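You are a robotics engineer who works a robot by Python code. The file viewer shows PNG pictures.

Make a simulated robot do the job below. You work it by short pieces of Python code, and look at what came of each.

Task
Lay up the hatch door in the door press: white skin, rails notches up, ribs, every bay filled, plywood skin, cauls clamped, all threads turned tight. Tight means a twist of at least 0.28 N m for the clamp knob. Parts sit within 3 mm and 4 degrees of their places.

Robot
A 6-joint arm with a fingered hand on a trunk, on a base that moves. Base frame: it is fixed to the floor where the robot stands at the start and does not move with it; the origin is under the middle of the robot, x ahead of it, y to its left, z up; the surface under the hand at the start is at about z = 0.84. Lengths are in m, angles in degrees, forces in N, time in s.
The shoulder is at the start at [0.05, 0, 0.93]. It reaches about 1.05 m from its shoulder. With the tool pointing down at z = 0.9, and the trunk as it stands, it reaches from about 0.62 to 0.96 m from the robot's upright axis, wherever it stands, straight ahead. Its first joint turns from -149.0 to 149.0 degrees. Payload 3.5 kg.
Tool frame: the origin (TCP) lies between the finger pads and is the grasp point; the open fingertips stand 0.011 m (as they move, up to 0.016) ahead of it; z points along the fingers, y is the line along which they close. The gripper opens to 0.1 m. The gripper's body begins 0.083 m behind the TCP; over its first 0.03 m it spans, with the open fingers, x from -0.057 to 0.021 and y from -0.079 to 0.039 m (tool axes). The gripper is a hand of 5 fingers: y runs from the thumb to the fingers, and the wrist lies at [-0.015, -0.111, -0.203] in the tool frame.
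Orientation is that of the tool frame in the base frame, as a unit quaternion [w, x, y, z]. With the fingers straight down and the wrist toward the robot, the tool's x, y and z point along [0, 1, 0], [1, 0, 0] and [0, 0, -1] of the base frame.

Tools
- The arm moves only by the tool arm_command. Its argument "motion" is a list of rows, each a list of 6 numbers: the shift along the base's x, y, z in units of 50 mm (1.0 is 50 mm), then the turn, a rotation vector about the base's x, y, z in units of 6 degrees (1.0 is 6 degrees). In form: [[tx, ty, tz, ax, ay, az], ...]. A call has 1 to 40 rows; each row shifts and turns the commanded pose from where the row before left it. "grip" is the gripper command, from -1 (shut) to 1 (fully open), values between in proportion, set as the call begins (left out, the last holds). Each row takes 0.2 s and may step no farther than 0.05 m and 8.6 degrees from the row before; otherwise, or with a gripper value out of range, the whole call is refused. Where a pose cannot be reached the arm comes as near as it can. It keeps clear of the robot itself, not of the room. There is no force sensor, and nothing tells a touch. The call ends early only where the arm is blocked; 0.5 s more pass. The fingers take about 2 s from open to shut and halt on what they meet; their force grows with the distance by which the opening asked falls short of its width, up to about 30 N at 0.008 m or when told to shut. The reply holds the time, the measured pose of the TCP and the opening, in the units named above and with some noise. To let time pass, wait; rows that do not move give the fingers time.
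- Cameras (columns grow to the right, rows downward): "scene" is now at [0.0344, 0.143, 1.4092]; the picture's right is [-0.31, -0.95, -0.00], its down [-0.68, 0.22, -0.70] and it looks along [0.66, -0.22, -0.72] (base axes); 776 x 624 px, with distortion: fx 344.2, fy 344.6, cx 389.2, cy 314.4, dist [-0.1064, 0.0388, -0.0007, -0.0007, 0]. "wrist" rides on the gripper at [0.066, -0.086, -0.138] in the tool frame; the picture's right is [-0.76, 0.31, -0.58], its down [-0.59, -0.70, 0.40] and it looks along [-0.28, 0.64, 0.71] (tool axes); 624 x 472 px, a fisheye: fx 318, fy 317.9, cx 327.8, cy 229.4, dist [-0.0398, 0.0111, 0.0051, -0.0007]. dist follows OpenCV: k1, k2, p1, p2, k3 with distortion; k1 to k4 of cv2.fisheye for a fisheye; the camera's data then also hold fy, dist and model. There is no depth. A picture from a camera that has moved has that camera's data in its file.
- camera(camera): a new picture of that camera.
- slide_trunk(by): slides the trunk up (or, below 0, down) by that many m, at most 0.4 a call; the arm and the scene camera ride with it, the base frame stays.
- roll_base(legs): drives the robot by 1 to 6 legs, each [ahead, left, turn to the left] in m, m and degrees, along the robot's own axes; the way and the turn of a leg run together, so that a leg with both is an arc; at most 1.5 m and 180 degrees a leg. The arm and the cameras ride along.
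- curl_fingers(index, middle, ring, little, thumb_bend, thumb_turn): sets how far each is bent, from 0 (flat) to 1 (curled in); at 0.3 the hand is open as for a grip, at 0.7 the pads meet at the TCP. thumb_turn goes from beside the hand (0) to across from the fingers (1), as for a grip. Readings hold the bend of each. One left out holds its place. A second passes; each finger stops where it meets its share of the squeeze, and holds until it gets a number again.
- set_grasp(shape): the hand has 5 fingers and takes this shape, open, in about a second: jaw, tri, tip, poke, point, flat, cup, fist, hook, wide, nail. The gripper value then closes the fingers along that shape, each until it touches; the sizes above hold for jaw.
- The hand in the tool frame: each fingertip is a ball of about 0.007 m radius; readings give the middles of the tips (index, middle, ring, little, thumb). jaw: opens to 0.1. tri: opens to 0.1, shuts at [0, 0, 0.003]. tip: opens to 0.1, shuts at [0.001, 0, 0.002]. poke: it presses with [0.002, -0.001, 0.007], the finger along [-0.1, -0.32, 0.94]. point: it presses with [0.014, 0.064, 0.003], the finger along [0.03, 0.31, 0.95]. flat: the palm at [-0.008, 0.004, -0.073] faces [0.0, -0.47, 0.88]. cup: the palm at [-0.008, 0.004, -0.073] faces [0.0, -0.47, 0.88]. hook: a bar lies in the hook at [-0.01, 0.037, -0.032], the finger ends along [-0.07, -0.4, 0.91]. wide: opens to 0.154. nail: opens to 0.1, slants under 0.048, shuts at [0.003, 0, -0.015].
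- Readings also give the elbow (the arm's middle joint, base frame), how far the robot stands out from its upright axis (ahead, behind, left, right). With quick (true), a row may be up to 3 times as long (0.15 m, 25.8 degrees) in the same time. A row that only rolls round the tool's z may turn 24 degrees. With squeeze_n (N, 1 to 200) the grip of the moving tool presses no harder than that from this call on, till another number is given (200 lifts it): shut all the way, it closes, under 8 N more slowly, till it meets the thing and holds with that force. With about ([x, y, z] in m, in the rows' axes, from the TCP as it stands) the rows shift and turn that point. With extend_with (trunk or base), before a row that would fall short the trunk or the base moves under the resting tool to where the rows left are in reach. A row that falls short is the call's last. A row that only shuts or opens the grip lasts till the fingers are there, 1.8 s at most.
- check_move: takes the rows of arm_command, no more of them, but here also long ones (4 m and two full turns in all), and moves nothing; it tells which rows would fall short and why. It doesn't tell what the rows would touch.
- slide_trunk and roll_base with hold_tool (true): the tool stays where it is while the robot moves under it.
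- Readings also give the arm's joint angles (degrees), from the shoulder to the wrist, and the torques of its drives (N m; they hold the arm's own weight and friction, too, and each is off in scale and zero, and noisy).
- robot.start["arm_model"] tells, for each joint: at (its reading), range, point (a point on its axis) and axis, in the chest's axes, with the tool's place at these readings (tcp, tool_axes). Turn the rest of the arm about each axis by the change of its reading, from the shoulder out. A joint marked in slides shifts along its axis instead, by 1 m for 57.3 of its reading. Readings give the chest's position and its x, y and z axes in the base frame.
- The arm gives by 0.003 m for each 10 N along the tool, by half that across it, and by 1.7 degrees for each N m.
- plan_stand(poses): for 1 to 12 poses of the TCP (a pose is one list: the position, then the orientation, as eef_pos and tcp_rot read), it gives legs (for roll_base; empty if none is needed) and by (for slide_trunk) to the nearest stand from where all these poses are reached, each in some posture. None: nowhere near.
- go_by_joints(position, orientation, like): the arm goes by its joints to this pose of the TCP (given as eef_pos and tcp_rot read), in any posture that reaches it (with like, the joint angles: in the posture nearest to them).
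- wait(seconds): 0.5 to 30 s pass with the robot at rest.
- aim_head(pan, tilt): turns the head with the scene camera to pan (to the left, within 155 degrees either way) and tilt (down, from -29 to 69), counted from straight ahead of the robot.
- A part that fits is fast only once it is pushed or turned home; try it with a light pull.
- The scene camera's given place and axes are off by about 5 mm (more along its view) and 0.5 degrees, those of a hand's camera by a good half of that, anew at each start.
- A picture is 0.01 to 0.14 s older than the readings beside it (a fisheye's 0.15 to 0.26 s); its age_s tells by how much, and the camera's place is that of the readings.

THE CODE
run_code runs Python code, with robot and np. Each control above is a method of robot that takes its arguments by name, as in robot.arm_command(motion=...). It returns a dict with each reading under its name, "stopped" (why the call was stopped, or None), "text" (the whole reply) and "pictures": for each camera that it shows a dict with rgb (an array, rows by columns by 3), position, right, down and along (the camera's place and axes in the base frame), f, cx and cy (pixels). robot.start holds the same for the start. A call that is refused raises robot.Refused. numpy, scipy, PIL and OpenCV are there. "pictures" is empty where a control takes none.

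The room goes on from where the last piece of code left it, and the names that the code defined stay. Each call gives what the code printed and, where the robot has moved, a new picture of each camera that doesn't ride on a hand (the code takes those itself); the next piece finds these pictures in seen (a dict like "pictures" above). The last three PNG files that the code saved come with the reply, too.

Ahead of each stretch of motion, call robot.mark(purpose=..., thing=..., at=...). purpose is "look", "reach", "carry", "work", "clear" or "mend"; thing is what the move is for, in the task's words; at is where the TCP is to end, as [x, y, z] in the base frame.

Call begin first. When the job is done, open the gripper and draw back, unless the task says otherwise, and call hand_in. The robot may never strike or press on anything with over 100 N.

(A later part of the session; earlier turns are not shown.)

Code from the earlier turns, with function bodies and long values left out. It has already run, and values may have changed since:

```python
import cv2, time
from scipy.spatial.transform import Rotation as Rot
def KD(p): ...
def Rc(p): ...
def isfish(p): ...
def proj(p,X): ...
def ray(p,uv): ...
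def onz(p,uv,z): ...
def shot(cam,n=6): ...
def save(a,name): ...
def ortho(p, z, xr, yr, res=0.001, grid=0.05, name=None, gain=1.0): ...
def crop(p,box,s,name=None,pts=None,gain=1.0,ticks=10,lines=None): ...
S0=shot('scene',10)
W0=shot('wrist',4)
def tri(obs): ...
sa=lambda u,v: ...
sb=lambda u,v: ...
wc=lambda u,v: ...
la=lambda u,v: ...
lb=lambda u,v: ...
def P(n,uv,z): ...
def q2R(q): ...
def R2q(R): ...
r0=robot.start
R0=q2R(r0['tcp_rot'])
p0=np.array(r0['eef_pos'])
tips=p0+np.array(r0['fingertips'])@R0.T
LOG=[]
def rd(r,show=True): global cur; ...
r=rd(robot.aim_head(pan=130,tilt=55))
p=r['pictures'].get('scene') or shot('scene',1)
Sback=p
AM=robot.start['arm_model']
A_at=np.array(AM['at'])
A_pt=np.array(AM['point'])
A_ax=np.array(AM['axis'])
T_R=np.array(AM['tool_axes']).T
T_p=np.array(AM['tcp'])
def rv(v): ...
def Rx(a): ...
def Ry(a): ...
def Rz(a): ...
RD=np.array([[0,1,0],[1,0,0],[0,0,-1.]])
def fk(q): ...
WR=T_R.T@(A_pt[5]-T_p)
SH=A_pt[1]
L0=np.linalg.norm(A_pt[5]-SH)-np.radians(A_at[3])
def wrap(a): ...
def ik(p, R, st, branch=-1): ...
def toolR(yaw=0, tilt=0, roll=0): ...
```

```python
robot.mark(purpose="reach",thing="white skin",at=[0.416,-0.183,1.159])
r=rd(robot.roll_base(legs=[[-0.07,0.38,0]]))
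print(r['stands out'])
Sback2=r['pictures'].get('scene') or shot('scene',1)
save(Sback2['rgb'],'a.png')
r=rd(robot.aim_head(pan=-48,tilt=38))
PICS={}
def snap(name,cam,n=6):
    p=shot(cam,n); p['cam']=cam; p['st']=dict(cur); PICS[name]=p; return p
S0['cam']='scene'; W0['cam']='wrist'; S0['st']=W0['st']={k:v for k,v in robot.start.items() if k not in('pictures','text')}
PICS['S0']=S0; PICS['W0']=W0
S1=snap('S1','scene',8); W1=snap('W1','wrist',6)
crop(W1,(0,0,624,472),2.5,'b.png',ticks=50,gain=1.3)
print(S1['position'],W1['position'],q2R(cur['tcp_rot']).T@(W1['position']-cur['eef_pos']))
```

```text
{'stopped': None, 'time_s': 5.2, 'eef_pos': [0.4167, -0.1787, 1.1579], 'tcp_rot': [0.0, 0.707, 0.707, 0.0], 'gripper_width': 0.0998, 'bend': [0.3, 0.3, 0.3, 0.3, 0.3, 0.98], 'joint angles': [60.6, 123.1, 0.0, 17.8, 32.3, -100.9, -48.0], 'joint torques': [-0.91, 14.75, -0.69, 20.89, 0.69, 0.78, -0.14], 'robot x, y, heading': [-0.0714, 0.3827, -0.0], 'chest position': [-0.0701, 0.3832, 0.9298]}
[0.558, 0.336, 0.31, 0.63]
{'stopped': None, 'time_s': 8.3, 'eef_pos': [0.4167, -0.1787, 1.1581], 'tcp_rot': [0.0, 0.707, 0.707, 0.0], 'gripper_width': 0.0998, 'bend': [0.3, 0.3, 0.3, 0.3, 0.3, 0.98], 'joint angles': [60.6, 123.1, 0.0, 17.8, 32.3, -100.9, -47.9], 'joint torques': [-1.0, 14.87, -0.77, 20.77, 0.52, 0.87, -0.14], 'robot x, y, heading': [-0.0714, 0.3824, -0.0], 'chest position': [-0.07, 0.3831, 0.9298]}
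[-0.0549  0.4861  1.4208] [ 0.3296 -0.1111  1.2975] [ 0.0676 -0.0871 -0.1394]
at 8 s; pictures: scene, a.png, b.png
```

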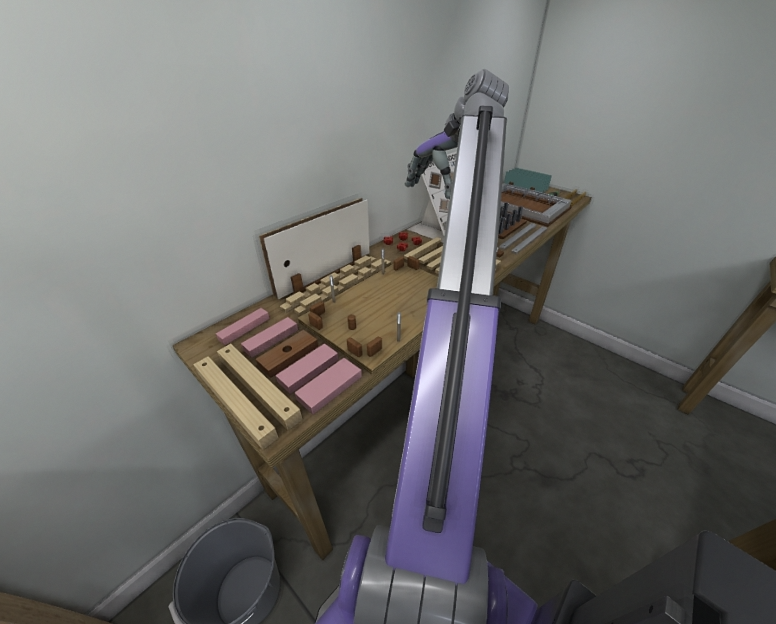

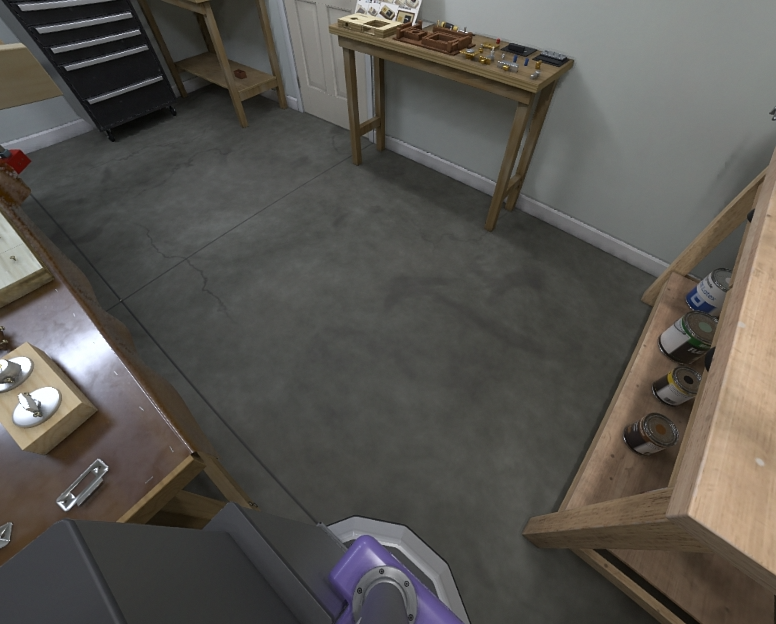

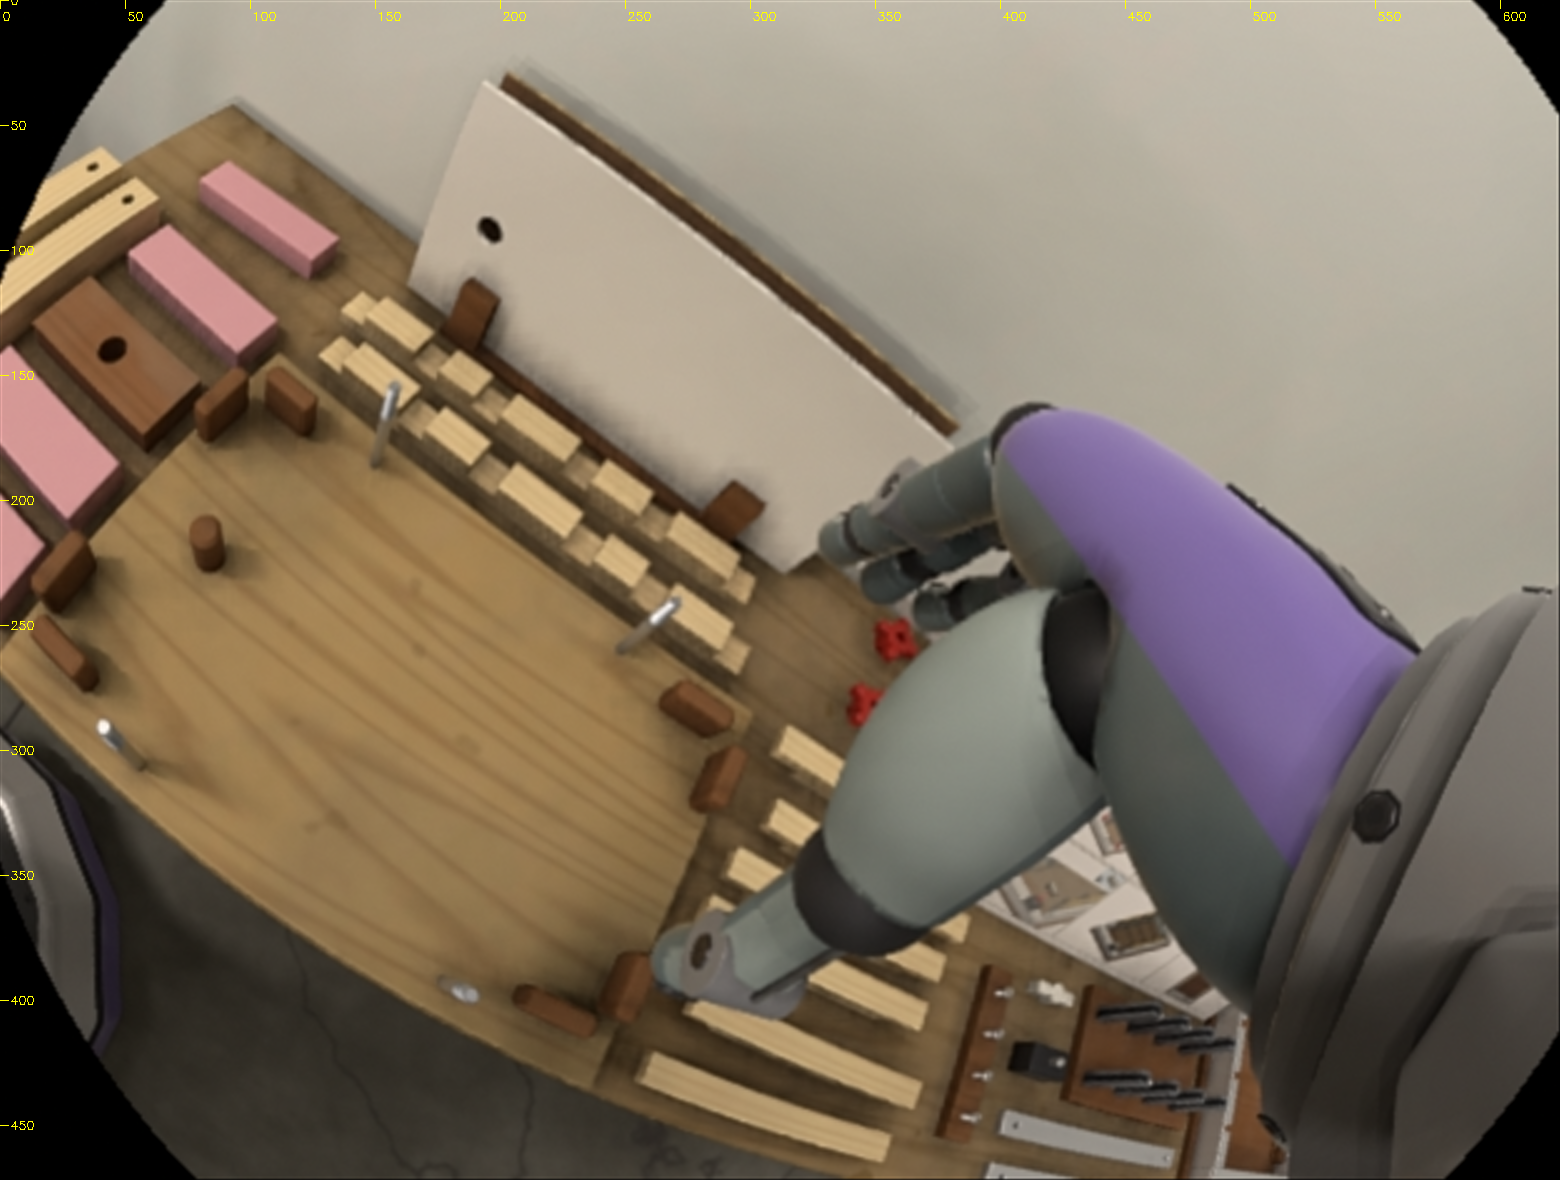

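```python
print('table corner',tri([(Sback,(335,287)),(Sback2,(193,453))]))
print('left table corner',tri([(Sback,(690,320)),(Sback2,(680,505))]))
robot.mark(purpose="reach",thing="white skin",at=[0.416,-0.179,1.158])
r=rd(robot.slide_trunk(by=0.18,hold_tool=True))
print(r['stands out'])
S2=snap('S2','scene',8); W2=snap('W2','wrist',6)
print(W2['position'],q2R(cur['tcp_rot']).T@(W2['position']-cur['eef_pos']))
def stand(c=None):
    c=c or cur; cp=c['chest position']; ax=np.array(c['chest axes'])
    return (cp[0],cp[1],np.degrees(np.arctan2(ax[0][1],ax[0][0])),cp[2])
def fkw(c=None):
    c=c or cur; p,R=fk(c['joint angles']); A=np.array(c['chest axes']).T
    return np.array(c['chest position'])+A@p, A@R
print(fkw(),cur['chest axes'])
```

```text
table corner (array([-0.473 ,  0.5019,  0.8475]), [array([-0.7, -0.6]), array([0.9, 0.7])])
left table corner (array([0.149 , 0.9252, 0.8344]), [array([0.2, 0. ]), array([-0.3, -0.1])])
{'stopped': None, 'time_s': 11.6, 'eef_pos': [0.4168, -0.1783, 1.1576], 'tcp_rot': [0.0, 0.707, 0.707, 0.0], 'gripper_width': 0.0998, 'bend': [0.3, 0.3, 0.3, 0.3, 0.3, 0.98], 'joint angles': [60.6, 111.0, 0.0, 13.1, 31.6, -90.6, -54.4], 'joint torques': [-1.08, 13.95, -1.28, 12.73, 0.58, 0.92, -0.11], 'robot x, y, heading': [-0.0714, 0.3824, -0.0], 'chest position': [-0.0694, 0.3818, 1.1078]}
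[0.558, 0.336, 0.31, 0.629]
[ 0.3296 -0.1108  1.2971] [ 0.0675 -0.0872 -0.1395]
(array([ 0.4163, -0.179 ,  1.1591]), array([[ 0.0006,  1.    , -0.0004],
       [ 1.    , -0.0006,  0.0003],
       [ 0.0003, -0.0004, -1.    ]])) [[1.0, 0.0, -0.0002], [0.0, 1.0, 0.0007], [0.0002, -0.0007, 1.0]]
at 12 s; pictures: scene
```

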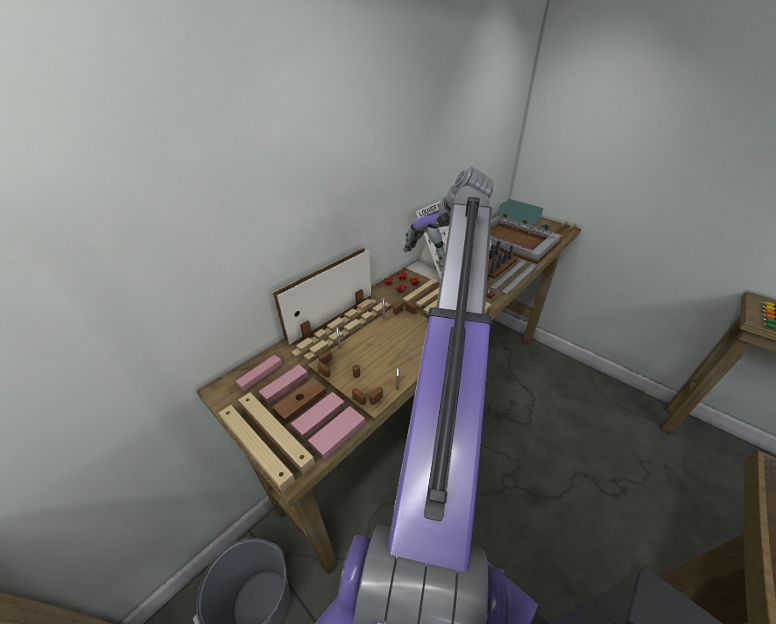

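```python
src=r'''
from scipy.optimize import least_squares
from scipy.ndimage import map_coordinates, gaussian_filter
from scipy.spatial import cKDTree
CT_p=np.array([0.066,-0.086,-0.138])
def toolpose(p):
    """tool pose from the reported wrist camera pose"""
    R=Rc(p).T@CT_R; return p['position']-R@CT_p,R
def cal(p,M):
    q=dict(p); c=p['cam'][0]; R=Rc(p)
    e=np.array([M[c+'e%d'%i] for i in range(6)])
    pos=p['position']+R.T@e[:3]; R=rv(e[3:])@R
    n=p.get('name')
    if n and n+'_0' in M:
        e=np.array([M[n+'_%d'%i] for i in range(6)]); pos=pos+e[:3]; R=R@rv(e[3:]).T
    q['position']=pos; q['right'],q['down'],q['along']=R
    return q
def opose(M,n):
    g=lambda k:M.get(n+'.'+k,0.)
    return np.array([g('x'),g('y'),g('z')]), Rz(g('a'))@Ry(g('p'))@Rx(g('r'))
def setpose(M,n,t,R):
    a,p_,r=Rot.from_matrix(R).as_euler('ZYX',degrees=True)
    M.update({n+'.x':t[0],n+'.y':t[1],n+'.z':t[2],n+'.a':a,n+'.p':p_,n+'.r':r})
def B(x0,x1,y0,y1,z0,z1): return np.array([[min(x0,x1),min(y0,y1),z0],[max(x0,x1),max(y0,y1),z1]],float)
def segs(M):
    e=M['rail.L']/2; out=[]; y=e-M['rail.ne']
    for i in range(5):
        w=M['rail.s%d'%i] if i<4 else y+e-M['rail.ne']
        out.append((y,y-w)); y=y-w-M['rail.n']
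    return out
def shape(M,n):
    """boxes, circles (centre, radius; axis z), vertical cylinders (x,y,r,z0,z1)"""
    if n.startswith('rail'):
        w=M['rail.W']/2; h=M['rail.H']; e=M['rail.L']/2
        return [B(-w,w,-e,e,0,h/2)]+[B(-w,w,a,b,h/2,h) for a,b in segs(M)],[],[]
    if n.startswith('rib'):
        w=M['rib.W']/2; h=M['rail.H']; e=M['rib.L']/2; s=M['rib.S']/2
        return [B(-w,w,-e,e,h/2,h),B(-w,w,-s,s,0,h/2)],[],[]
    if n.startswith('foam') or n=='lock':
        w=M[n+'.W']/2; e=M['foam.L']/2; h=M['foam.H']
        return [B(-w,w,-e,e,0,h)],([((M['lock.hx'],M['lock.hy'],h),M['lock.R'])] if n=='lock' else []),[]
    if n.startswith('caul'):
        e=M['caul.L']/2; w=M['caul.W']/2; h=M['caul.H']
        return [B(-e,e,-w,w,0,h)],[((s*M['caul.D']/2,0,h),M['caul.R']) for s in(-1,1)],[]
    if n in('white','ply'):
        t=M['skin.T']/2
        return [B(-M['skin.W']/2,M['skin.W']/2,-M['skin.L']/2,M['skin.L']/2,-t,t)],[((M['skin.hx'],M['skin.hy'],s*t),M['skin.R']) for s in(-1,1)],[]
    if n=='board':
        return [B(-M['board.W']/2,M['board.W']/2,-M['board.L']/2,M['board.L']/2,-M['board.T'],0)],[],[]
    if n=='fence':
        bs=[]
        for sx in(-1,1):
            for sy in(-1,1):
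                bs.append(B(sx*M['f.X'],sx*(M['f.X']+M['f.T']),sy*M['f.y0'],sy*M['f.y1'],0,M['f.H']))
                bs.append(B(sx*M['f.x0'],sx*M['f.x1'],sy*M['f.Y'],sy*(M['f.Y']+M['f.T']),0,M['f.H']))
        return bs,[],[]
    if n=='rods':
        return [],[],[(sx*M['rod.X'],sy*M['rod.Y']+M['rod.oy'],M['rod.R'],0,M['rod.H']) for sx in(-1,1) for sy in(-1,1)]
    if n=='peg':
        return [],[((M['peg.px'],M['peg.py'],0),M['peg.R'])],[(M['peg.px'],M['peg.py'],M['peg.R'],0,M['peg.H'])]
    if n=='rack':
        return [B(M['rack.x0'],M['rack.x1'],s*M['rack.y0'],s*M['rack.y1'],0,M['rack.H']) for s in(-1,1)],[],[]
    if n=='bench':
        return [B(M['bench.x0'],M['bench.x1'],-1.45,M['bench.y1'],-0.03,0)],[],[]
    if n.startswith('knob'):
        return [],[((0,0,M['knob.H']),M['knob.R'])],[]
def getpose(M,n):
    if n in('fence','rods','peg'): n='board'
    t,R=opose(M,n)
    if n in ONBENCH: t=t+[0,0,M['bench.z']]
    return t,R
def hand_caps(p):
    st=p['st']
    if p['cam']=='wrist': t,R=toolpose(p)
    else: t,R=np.array(st['eef_pos']),q2R(st['tcp_rot'])
    tp=np.array(st['fingertips']); caps=[]
    for i,x in enumerate((0.010,-0.009,-0.028,-0.046)):
        m=np.array([x,0.02,-0.075]); mid=(m+tp[i])/2+[0,0.012*min(1,max(0.3,st['bend'][i]/0.6)),0.002]
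        caps+=[(m,mid,0.013),(mid,tp[i],0.012)]
    m=np.array([0,-0.02,-0.085]); mid=(m+tp[4])/2+[0,-0.012,0.0]
    caps+=[(m,mid,0.022),(mid,tp[4],0.015),(np.array([-0.017,-0.06,-0.135]),np.array([-0.017,0.012,-0.08]),0.04),(WR,np.array([-0.015,-0.066,-0.142]),0.05)]
    caps=[(t+R@a,t+R@b,r) for a,b,r in caps]
    s=stand(st); sh=np.array([s[0],s[1],s[3]])+Rz(s[2])@SH
    caps.append((sh,t+R@WR,0.065 if p['cam']!='wrist' else 0.05))
    if p['cam']!='wrist': caps.append((t+R@CT_p,t+R@(CT_p+[0,-0.02,-0.02]),0.03))
    return caps
def segdist(o,X,a,b):
    d1=X-o; d2=b-a; r=o-a
    A=(d1*d1).sum(1); E=d2@d2; F=d2@r; C=d1@r; Bq=d1@d2
    den=A*E-Bq*Bq; s=np.clip((Bq*F-C*E)/np.maximum(den,1e-12),0,1)
    t=np.clip((Bq*s+F)/E,0,1); s=np.clip((Bq*t-C)/A,0,1)
    return np.linalg.norm(o+d1*s[:,None]-a-d2*t[:,None],axis=1)
def visible(M,q,X,objs,caps):
    o=q['position']; vis=np.ones(len(X),bool)
    for n in objs:
        t,R=getpose(M,n); bs,cs,cy=shape(M,n)
        ol=R.T@(o-t); d=(X-o)@R; d=np.where(abs(d)<1e-9,1e-9,d)
        for b in bs:
            t1=(b[0]+1.5e-4-ol)/d; t2=(b[1]-1.5e-4-ol)/d
            tn=np.minimum(t1,t2).max(1); tf=np.maximum(t1,t2).min(1)
            vis&=~((tn<tf)&(tn<0.9999)&(tf>0))
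        for x,y,r,z0,z1 in cy:
            vis&=segdist(o,X,t+R@[x,y,z0],t+R@[x,y,z1-r*0.5])>r*0.93
        if n.startswith('knob') and n not in ONBENCH:
            pass
    for a,b,r in caps: vis&=segdist(o,X,a,b)>r
    return vis
def samples(M,q,n,step=3.):
    t,R=getpose(M,n); bs,cs,cy=shape(M,n); S=[]
    for bi,b in enumerate(bs):
        for ax in range(3):
            o=[i for i in range(3) if i!=ax]
            for s1 in(0,1):
                for s2 in(0,1):
                    if n=='fence' and ((ax!=2 and s2==1)): continue
                    f=np.zeros(3); f[o[0]]=s1; f[o[1]]=s2; g=f.copy(); g[ax]=1
                    P=b[0]+(b[1]-b[0])*np.linspace(f,g,9); uv=proj(q,P@R.T+t)
                    L=np.linalg.norm(np.diff(uv,axis=0),axis=1).sum()
                    if not np.isfinite(L) or L<6: continue
                    L=min(L,1500)
                    k=int(min(L/step,120)); u=np.linspace(2.5/L,1-2.5/L,max(k,1))
                    if n=='fence' and ax==2: u=u[u<0.7]
                    F=f+np.outer(u,g-f); P=b[0]+(b[1]-b[0])*F
                    cnt=np.zeros(len(P),int)
                    for e1 in(-1,1):
                        for e2 in(-1,1):
                            Q=P.copy(); Q[:,o[0]]+=e1*1e-4; Q[:,o[1]]+=e2*1e-4
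                            cnt+=np.any([np.all((Q>bb[0])&(Q<bb[1]),1) for bb in bs],0)
                    for ff in F[(cnt==1)|(cnt==3)]: S.append((0,bi,ff[0],ff[1],ff[2],ax))
    for ci,(c,r) in enumerate(cs):
        a=np.linspace(0,2*np.pi,20,endpoint=False)
        if n in('white','ply') and (R.T@(q['position']-t))[2]*c[2]<0: continue
        for x in a: S.append((1,ci,x,0,0,0))
    for ci,(x,y,r,z0,z1) in enumerate(cy):
        for s in(-1,1):
            for u in np.linspace(0.1,0.8 if n=='peg' else 0.92,14 if n=='rods' else 6): S.append((2,ci,s,u,0,0))
    return np.array(S).reshape(-1,6)
def spts(M,q,n,S,tan=False):
    t,R=getpose(M,n); bs,cs,cy=shape(M,n); P=np.zeros((len(S),3)); T=np.zeros((len(S),3)); ii=S[:,1].astype(int)
    m=S[:,0]==0
    if m.any():
        b=np.array(bs)[ii[m]]; P[m]=b[:,0]+(b[:,1]-b[:,0])*S[m,2:5]; T[m]=np.eye(3)[S[m,5].astype(int)]
    m=S[:,0]==1
    if m.any():
        c=np.array([x[0] for x in cs])[ii[m]]; r=np.array([x[1] for x in cs])[ii[m]]; a=S[m,2]
        P[m]=c+r[:,None]*np.stack([np.cos(a),np.sin(a),0*a],1); T[m]=np.stack([-np.sin(a),np.cos(a),0*a],1)
    m=S[:,0]==2
    if m.any():
        c=np.array(cy)[ii[m]]; ol=R.T@(q['position']-t); d=ol[:2]-c[:,:2]; d/=np.linalg.norm(d,axis=1)[:,None]
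        P[m,0]=c[:,0]-d[:,1]*c[:,2]*S[m,2]; P[m,1]=c[:,1]+d[:,0]*c[:,2]*S[m,2]; P[m,2]=c[:,3]+(c[:,4]-c[:,3])*S[m,3]; T[m]=[0,0,1]
    return (P@R.T+t,T@R.T) if tan else P@R.T+t
def inview(q,X,uv):
    h,w=q['rgb'].shape[:2]; d=X-q['position']; c=(d@q['along'])/np.linalg.norm(d,axis=1)
    return (uv[:,0]>4)&(uv[:,0]<w-5)&(uv[:,1]>4)&(uv[:,1]<h-5)&(c>(0.47 if isfish(q) else 0.5))
def vis_samples(M,p,objs,step=3.):
    q=cal(p,M); caps=hand_caps(p); out={}
    for n in objs:
        S=samples(M,q,n,step)
        if not len(S): continue
        X,T=spts(M,q,n,S,True); uv=proj(q,X); k=inview(q,X,uv)
        if k.any(): k[k]=visible(M,q,X[k],p.get('objs',OBJS),caps)
        if not k.any(): continue
        t=proj(q,X[k]+T[k]*1e-4)-uv[k]; t/=np.maximum(np.linalg.norm(t,axis=1),1e-9)[:,None]
        out[n]=(S[k],uv[k],np.stack([-t[:,1],t[:,0]],1))
    return out
def match(M,p,objs,rad=3.,gmin=3.5,sep=3.0):
    V=vis_samples(M,p,p.get('objs',OBJS),2.5)
    if not V: return {}
    U=np.vstack([v[1] for v in V.values()]); tree=cKDTree(U)
    if 'g' not in p: p['g']=gaussian_filter(p['rgb'].astype(float),(0.5,0.5,0))
    out={}
    for n in objs:
        if n not in V: continue
        S,uv,N=V[n]; ds=np.arange(-rad-1,rad+1.01,0.25); Tn=np.stack([N[:,1],-N[:,0]],1)
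        pr=0
        for tt in(-1,0,1):
            Q=uv[:,None]+N[:,None]*ds[None,:,None]+tt*Tn[:,None]*(S[:,0]!=1)[:,None,None]
            pr=pr+np.stack([map_coordinates(p['g'][...,c],[Q[...,1],Q[...,0]],order=1,mode='nearest') for c in range(3)],-1)/3
        g=np.linalg.norm(pr[:,4:]-pr[:,:-4],axis=2)/np.sqrt(3); dd=ds[2:-2]
        pk=np.zeros_like(g,bool); pk[:,2:-2]=(g[:,2:-2]>=g[:,1:-3])&(g[:,2:-2]>=g[:,3:-1])
        sc=np.where(pk,g*np.exp(-0.5*(dd/(rad*0.7))**2),0); j=np.clip(sc.argmax(1),2,len(dd)-3); i=np.arange(len(j))
        a,b,c=g[i,j-2],g[i,j],g[i,j+2]; off=dd[j]+0.5*np.clip(0.5*(a-c)/np.minimum(a-2*b+c,-1e-6),-1,1)
        ok=(sc.max(1)>0)&(b>gmin); w=np.clip(b/10,0.3,1)
        for k,nb in enumerate(tree.query_ball_point(uv,sep+0.5)):
            dv=U[nb]-uv[k]; dn=abs(dv@N[k]); dt=abs(dv@Tn[k])
            if S[k,0]!=1 and np.any((dn>0.4)&(dn<sep)&(dt<1.5)): w[k]*=0.25
        out[n]=(S[ok],(uv+N*off[:,None])[ok],N[ok],w[ok])
    return out
def fit(M,pics,objs,free,rads=(4,2.5,1.5),prior={},verbose=True,sig=0.35):
    free=list(free)
    sc=np.array([0.3 if k.split('.')[-1] in('a','p','r') and '.' in k else 0.001 for k in free])
    pm=np.array([prior[k][0] if k in prior else M.get(k,0.) for k in free]); ps=np.array([prior[k][1] if k in prior else 20*s for k,s in zip(free,sc)])
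    for rad in rads:
        D=[(p,n,v) for p in pics for n,v in match(M,p,[o for o in objs if o in p.get('use',objs)],rad).items() if len(v[0])]
        def res(M2,only=None):
            qs={}; out=[]
            for p,n,(S,uv,N,w) in D:
                if id(p) not in qs: qs[id(p)]=cal(p,M2)
                q=qs[id(p)]; out.append(((proj(q,spts(M2,q,n,S))-uv)*N).sum(1))
            return np.concatenate(out)
        W=np.concatenate([v[3] for _,_,v in D])
        x=np.array([M.get(k,0.) for k in free]); r=res(M)
        J=np.zeros((len(r),len(free)))
        for i,k in enumerate(free):
            M2=dict(M); M2[k]=x[i]+sc[i]*0.05; J[:,i]=(res(M2)-r)/0.05
        dx=np.zeros(len(free))
        for it in range(15):
            e=r+J@dx; s=max(sig,rad/5); w=W/(1+(e/s)**2)/sig**2/4
            H=J.T@(J*w[:,None])+np.diag((sc/ps)**2); g=J.T@(w*r)+(x-pm)*sc/ps**2
            dx=-np.linalg.solve(H,g)
        for k,v in zip(free,x+dx*sc): M[k]=float(v)
        e=r+J@dx
    sd=np.sqrt(np.diag(np.linalg.inv(H)))*sc
    if verbose:
        print('n',len(e),'med',np.median(abs(e)).round(3),'inl',(abs(e)<0.7).mean().round(2))
        print('; '.join('%s %.4f(%.4f)'%(k,M[k],s) if c<0.01 else '%s %.2f(%.2f)'%(k,M[k],s) for k,s,c in zip(free,sd,sc)))
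    return dict(zip(free,sd))
def over(M,p,box=None,s=2.5,name='a.png',objs=None,gain=1.3,extra=None):
    h,w=p['rgb'].shape[:2]; box=box or (0,0,w,h)
    o=crop(p,box,s,gain=gain,ticks=50 if s<4 else 20 if s<6 else 10)
    for n,(S,uv,N) in vis_samples(M,p,objs or p.get('objs',OBJS),max(1.5,8/s)).items():
        for u in (uv-box[:2])*s: cv2.circle(o,(int(u[0]*16),int(u[1]*16)),14,(0,255,0) if n!='fence' else (0,255,255),-1,cv2.LINE_AA,4)
    if extra is not None:
        for u in (proj(cal(p,M),np.asarray(extra).reshape(-1,3))-box[:2])*s: cv2.circle(o,(int(u[0]),int(u[1])),3,(255,0,0),-1)
    save(o,name)
def Pk(n,ks='xya'): return [n+'.'+k for k in ks]
'''
open('mdl.py','w').write(src); exec(src)
CT_R=Rc(W0)@R0
for k,p in PICS.items(): p['name']=k
M={c+'e%d'%i:0. for c in 'sw' for i in range(6)}
M.update({'bench.z':0.84,'bench.x0':0.322,'bench.x1':0.76,'bench.y1':0.40,
'board.x':0.457,'board.y':-0.081,'board.z':0.858,'board.a':0,'board.W':0.275,'board.L':0.412,'board.T':0.016,
'f.X':0.095,'f.Y':0.185,'f.T':0.012,'f.y0':0.135,'f.y1':0.175,'f.x0':0.045,'f.x1':0.085,'f.H':0.032,
'rod.X':0.119,'rod.Y':0.1005,'rod.oy':0,'rod.R':0.004,'rod.H':0.083,'peg.px':0,'peg.py':0.141,'peg.R':0.0095,'peg.H':0.03,
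'rail.L':0.368,'rail.W':0.022,'rail.H':0.024,'rail.ne':0.0225,'rail.n':0.023,'rail.s0':0.056,'rail.s1':0.042,'rail.s2':0.057,'rail.s3':0.033,
'rib.L':0.188,'rib.W':0.022,'rib.S':0.142,'foam.L':0.138,'foam.H':0.024,'lock.hx':0,'lock.hy':0,'lock.R':0.011,
'caul.L':0.275,'caul.W':0.036,'caul.H':0.032,'caul.D':0.238,'caul.R':0.0055,'skin.W':0.188,'skin.L':0.368,'skin.T':0.004,'skin.hx':0,'skin.hy':0.134,'skin.R':0.011,
'rack.x0':0.700,'rack.x1':0.710,'rack.y0':0.105,'rack.y1':0.135,'rack.H':0.06,'rack.y':-0.08,'knob.H':0.025,'knob.R':0.004})
def put(n,x,y,a=0,z=0,**k): M.update({n+'.x':x,n+'.y':y,n+'.a':a,n+'.z':z}); M.update({n+'.'+kk:v for kk,v in k.items()})
put('railF',0.625,-0.081); put('railB',0.677,-0.062,180)
for i,(x,y,a) in enumerate([(0.352,-0.402,0),(0.400,-0.416,-2),(0.455,-0.398,0),(0.495,-0.402,0),(0.536,-0.416,-1),(0.585,-0.402,0)]): put('rib%d'%i,x,y,a)
put('foamA',0.680,0.243,3.5,W=0.032); put('foamB',0.590,0.217,0,W=0.041); put('lock',0.510,0.22,0,W=0.055); put('foamC',0.435,0.217,0,W=0.049); put('foamD',0.362,0.217,0,W=0.055)
put('caul0',0.477,0.324); put('caul1',0.477,0.381)
put('white',0.715,-0.08,0,0.944,p=90); put('ply',0.739,-0.08,0,0.944,p=90)
for i,(x,y) in enumerate([(0.6514,-0.3695),(0.7207,-0.372),(0.7041,-0.4376),(0.6427,-0.4411)]): put('knob%d'%i,x,y)
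ONBENCH=set(['railF','railB','foamA','foamB','foamC','foamD','lock','caul0','caul1','rack']+['rib%d'%i for i in range(6)]+['knob%d'%i for i in range(4)])
OBJS=['bench','board','fence','rods','peg','white','ply']+sorted(ONBENCH)
t=time.time()
over(M,S0,(170,170,630,490),4,'a.png',gain=1.1); over(M,W1,None,2.8,'b.png'); print(time.time()-t)
```

```text
4.253993988037109
at 12 s; pictures: a.png, b.png
```

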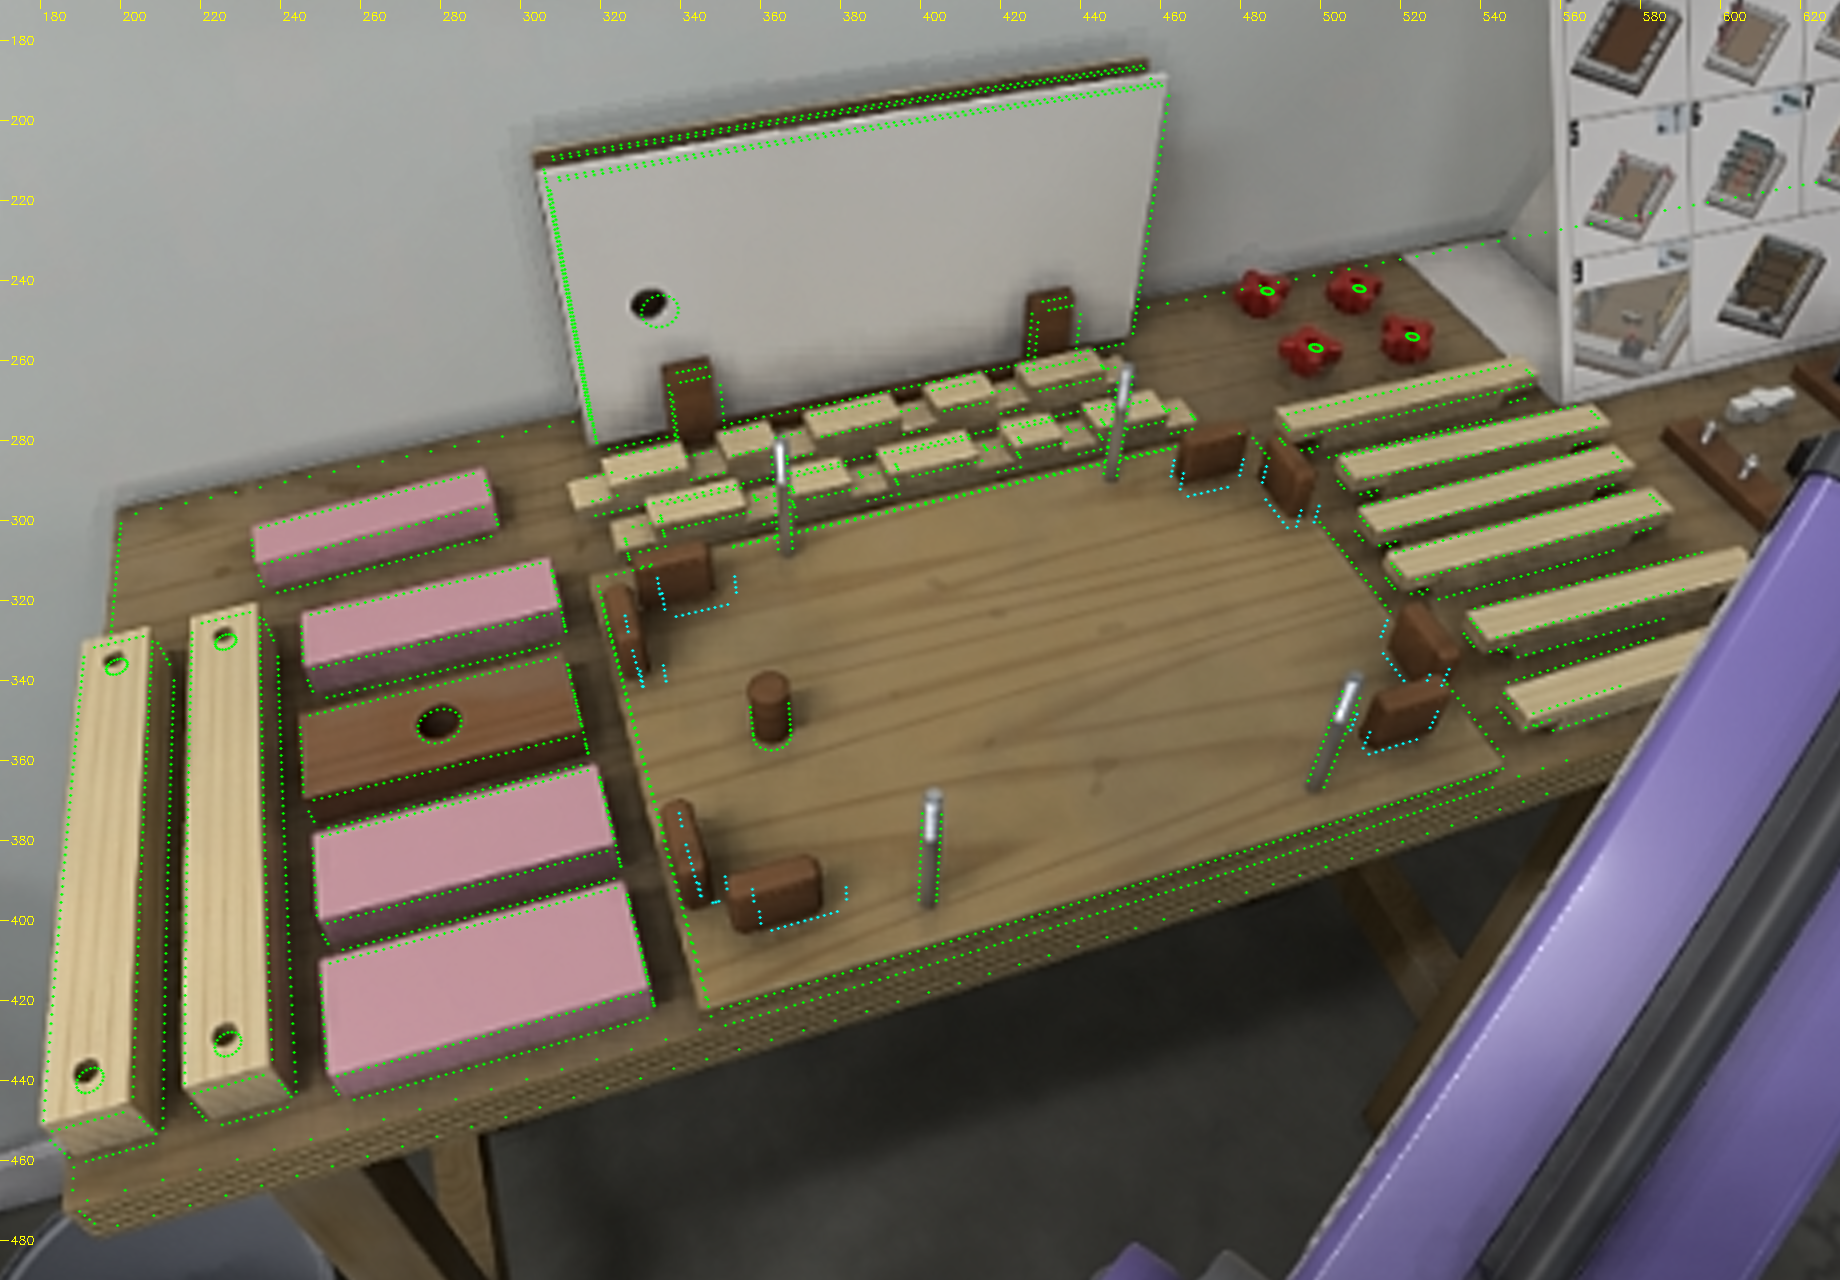

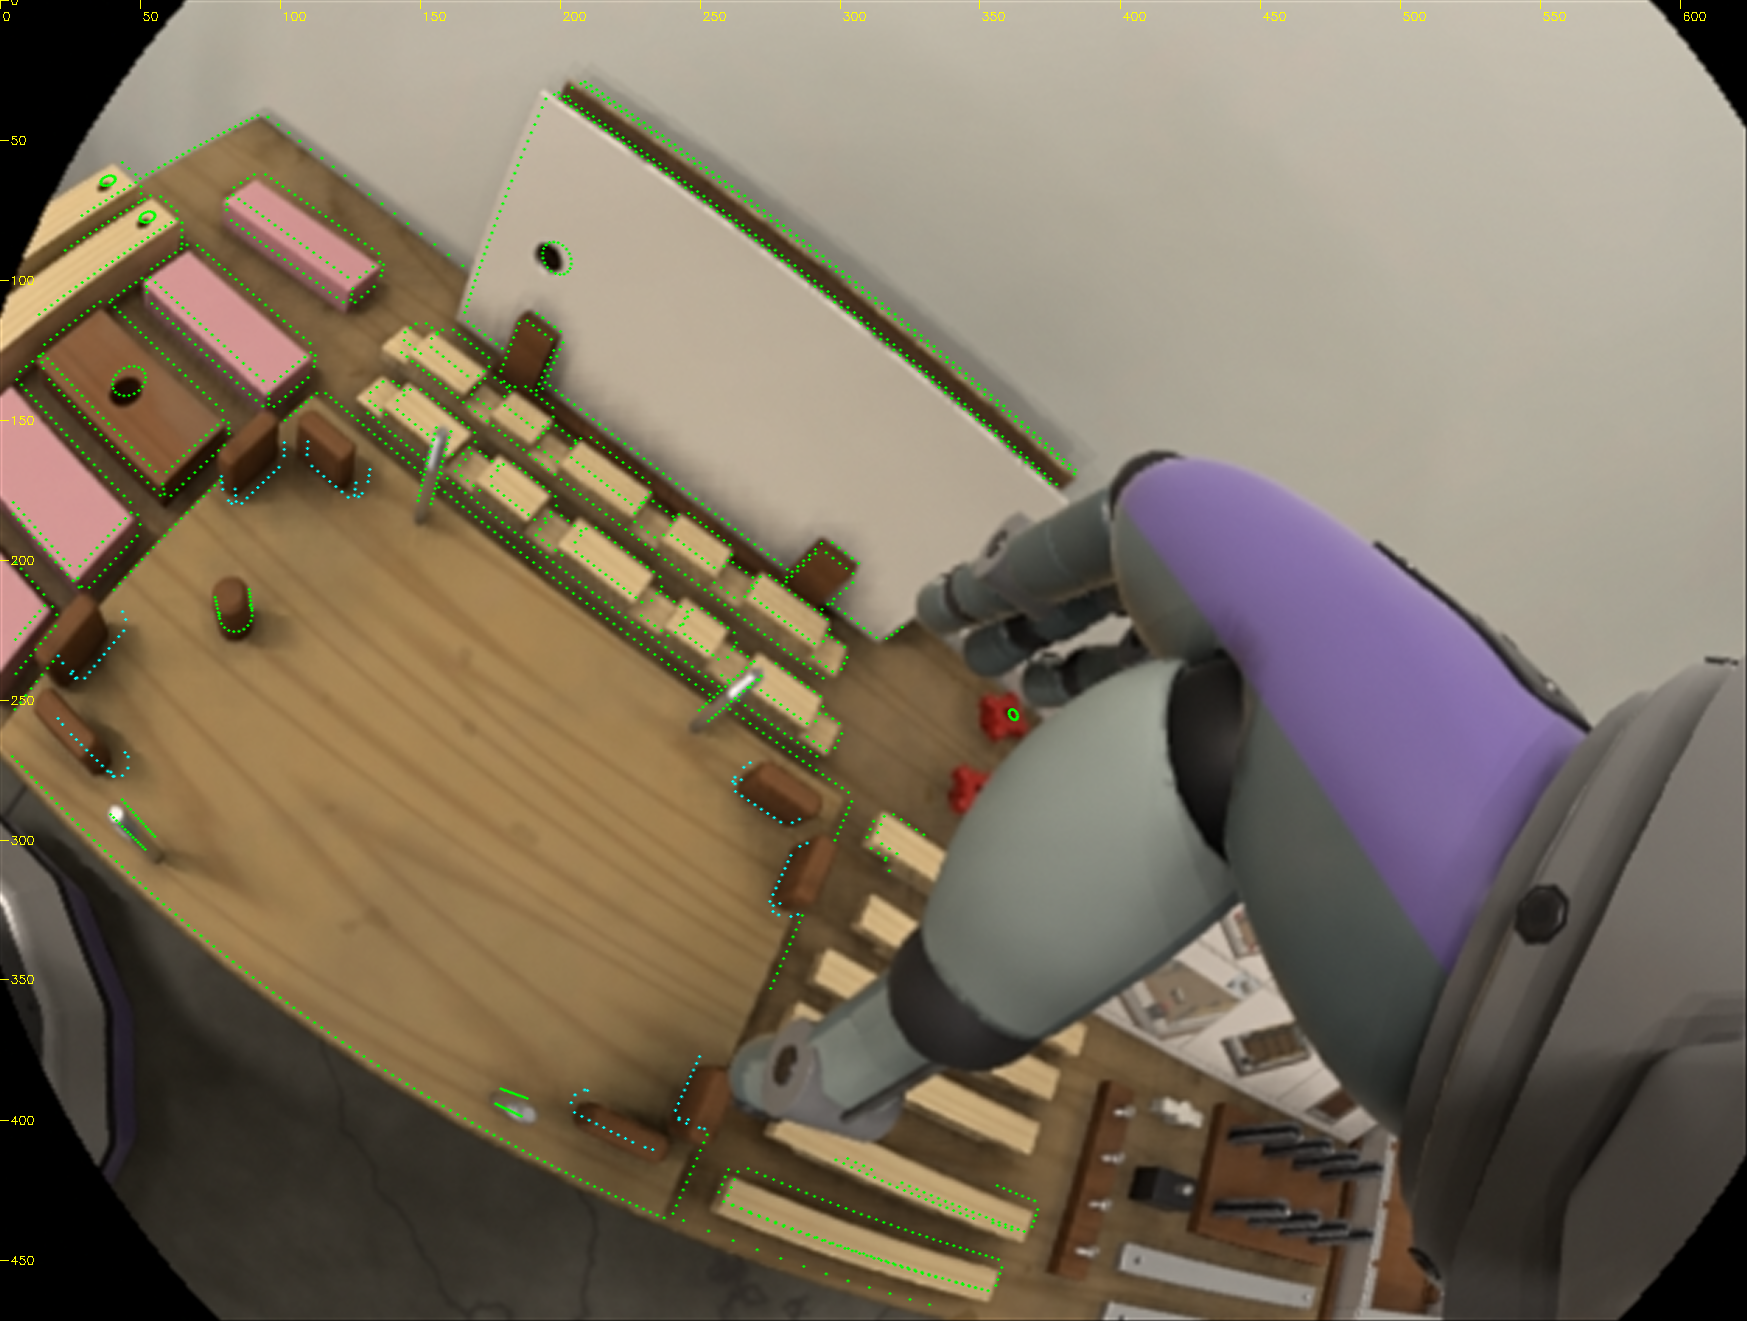

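```python
crop(W1,(0,20,220,240),7,'a.png',gain=1.3)
crop(W1,(180,140,400,360),7,'b.png',gain=1.3)
crop(S1,(170,195,430,455),6,'c.png',gain=1.1)
```

```text
at 12 s; pictures: a.png, b.png, c.png
```

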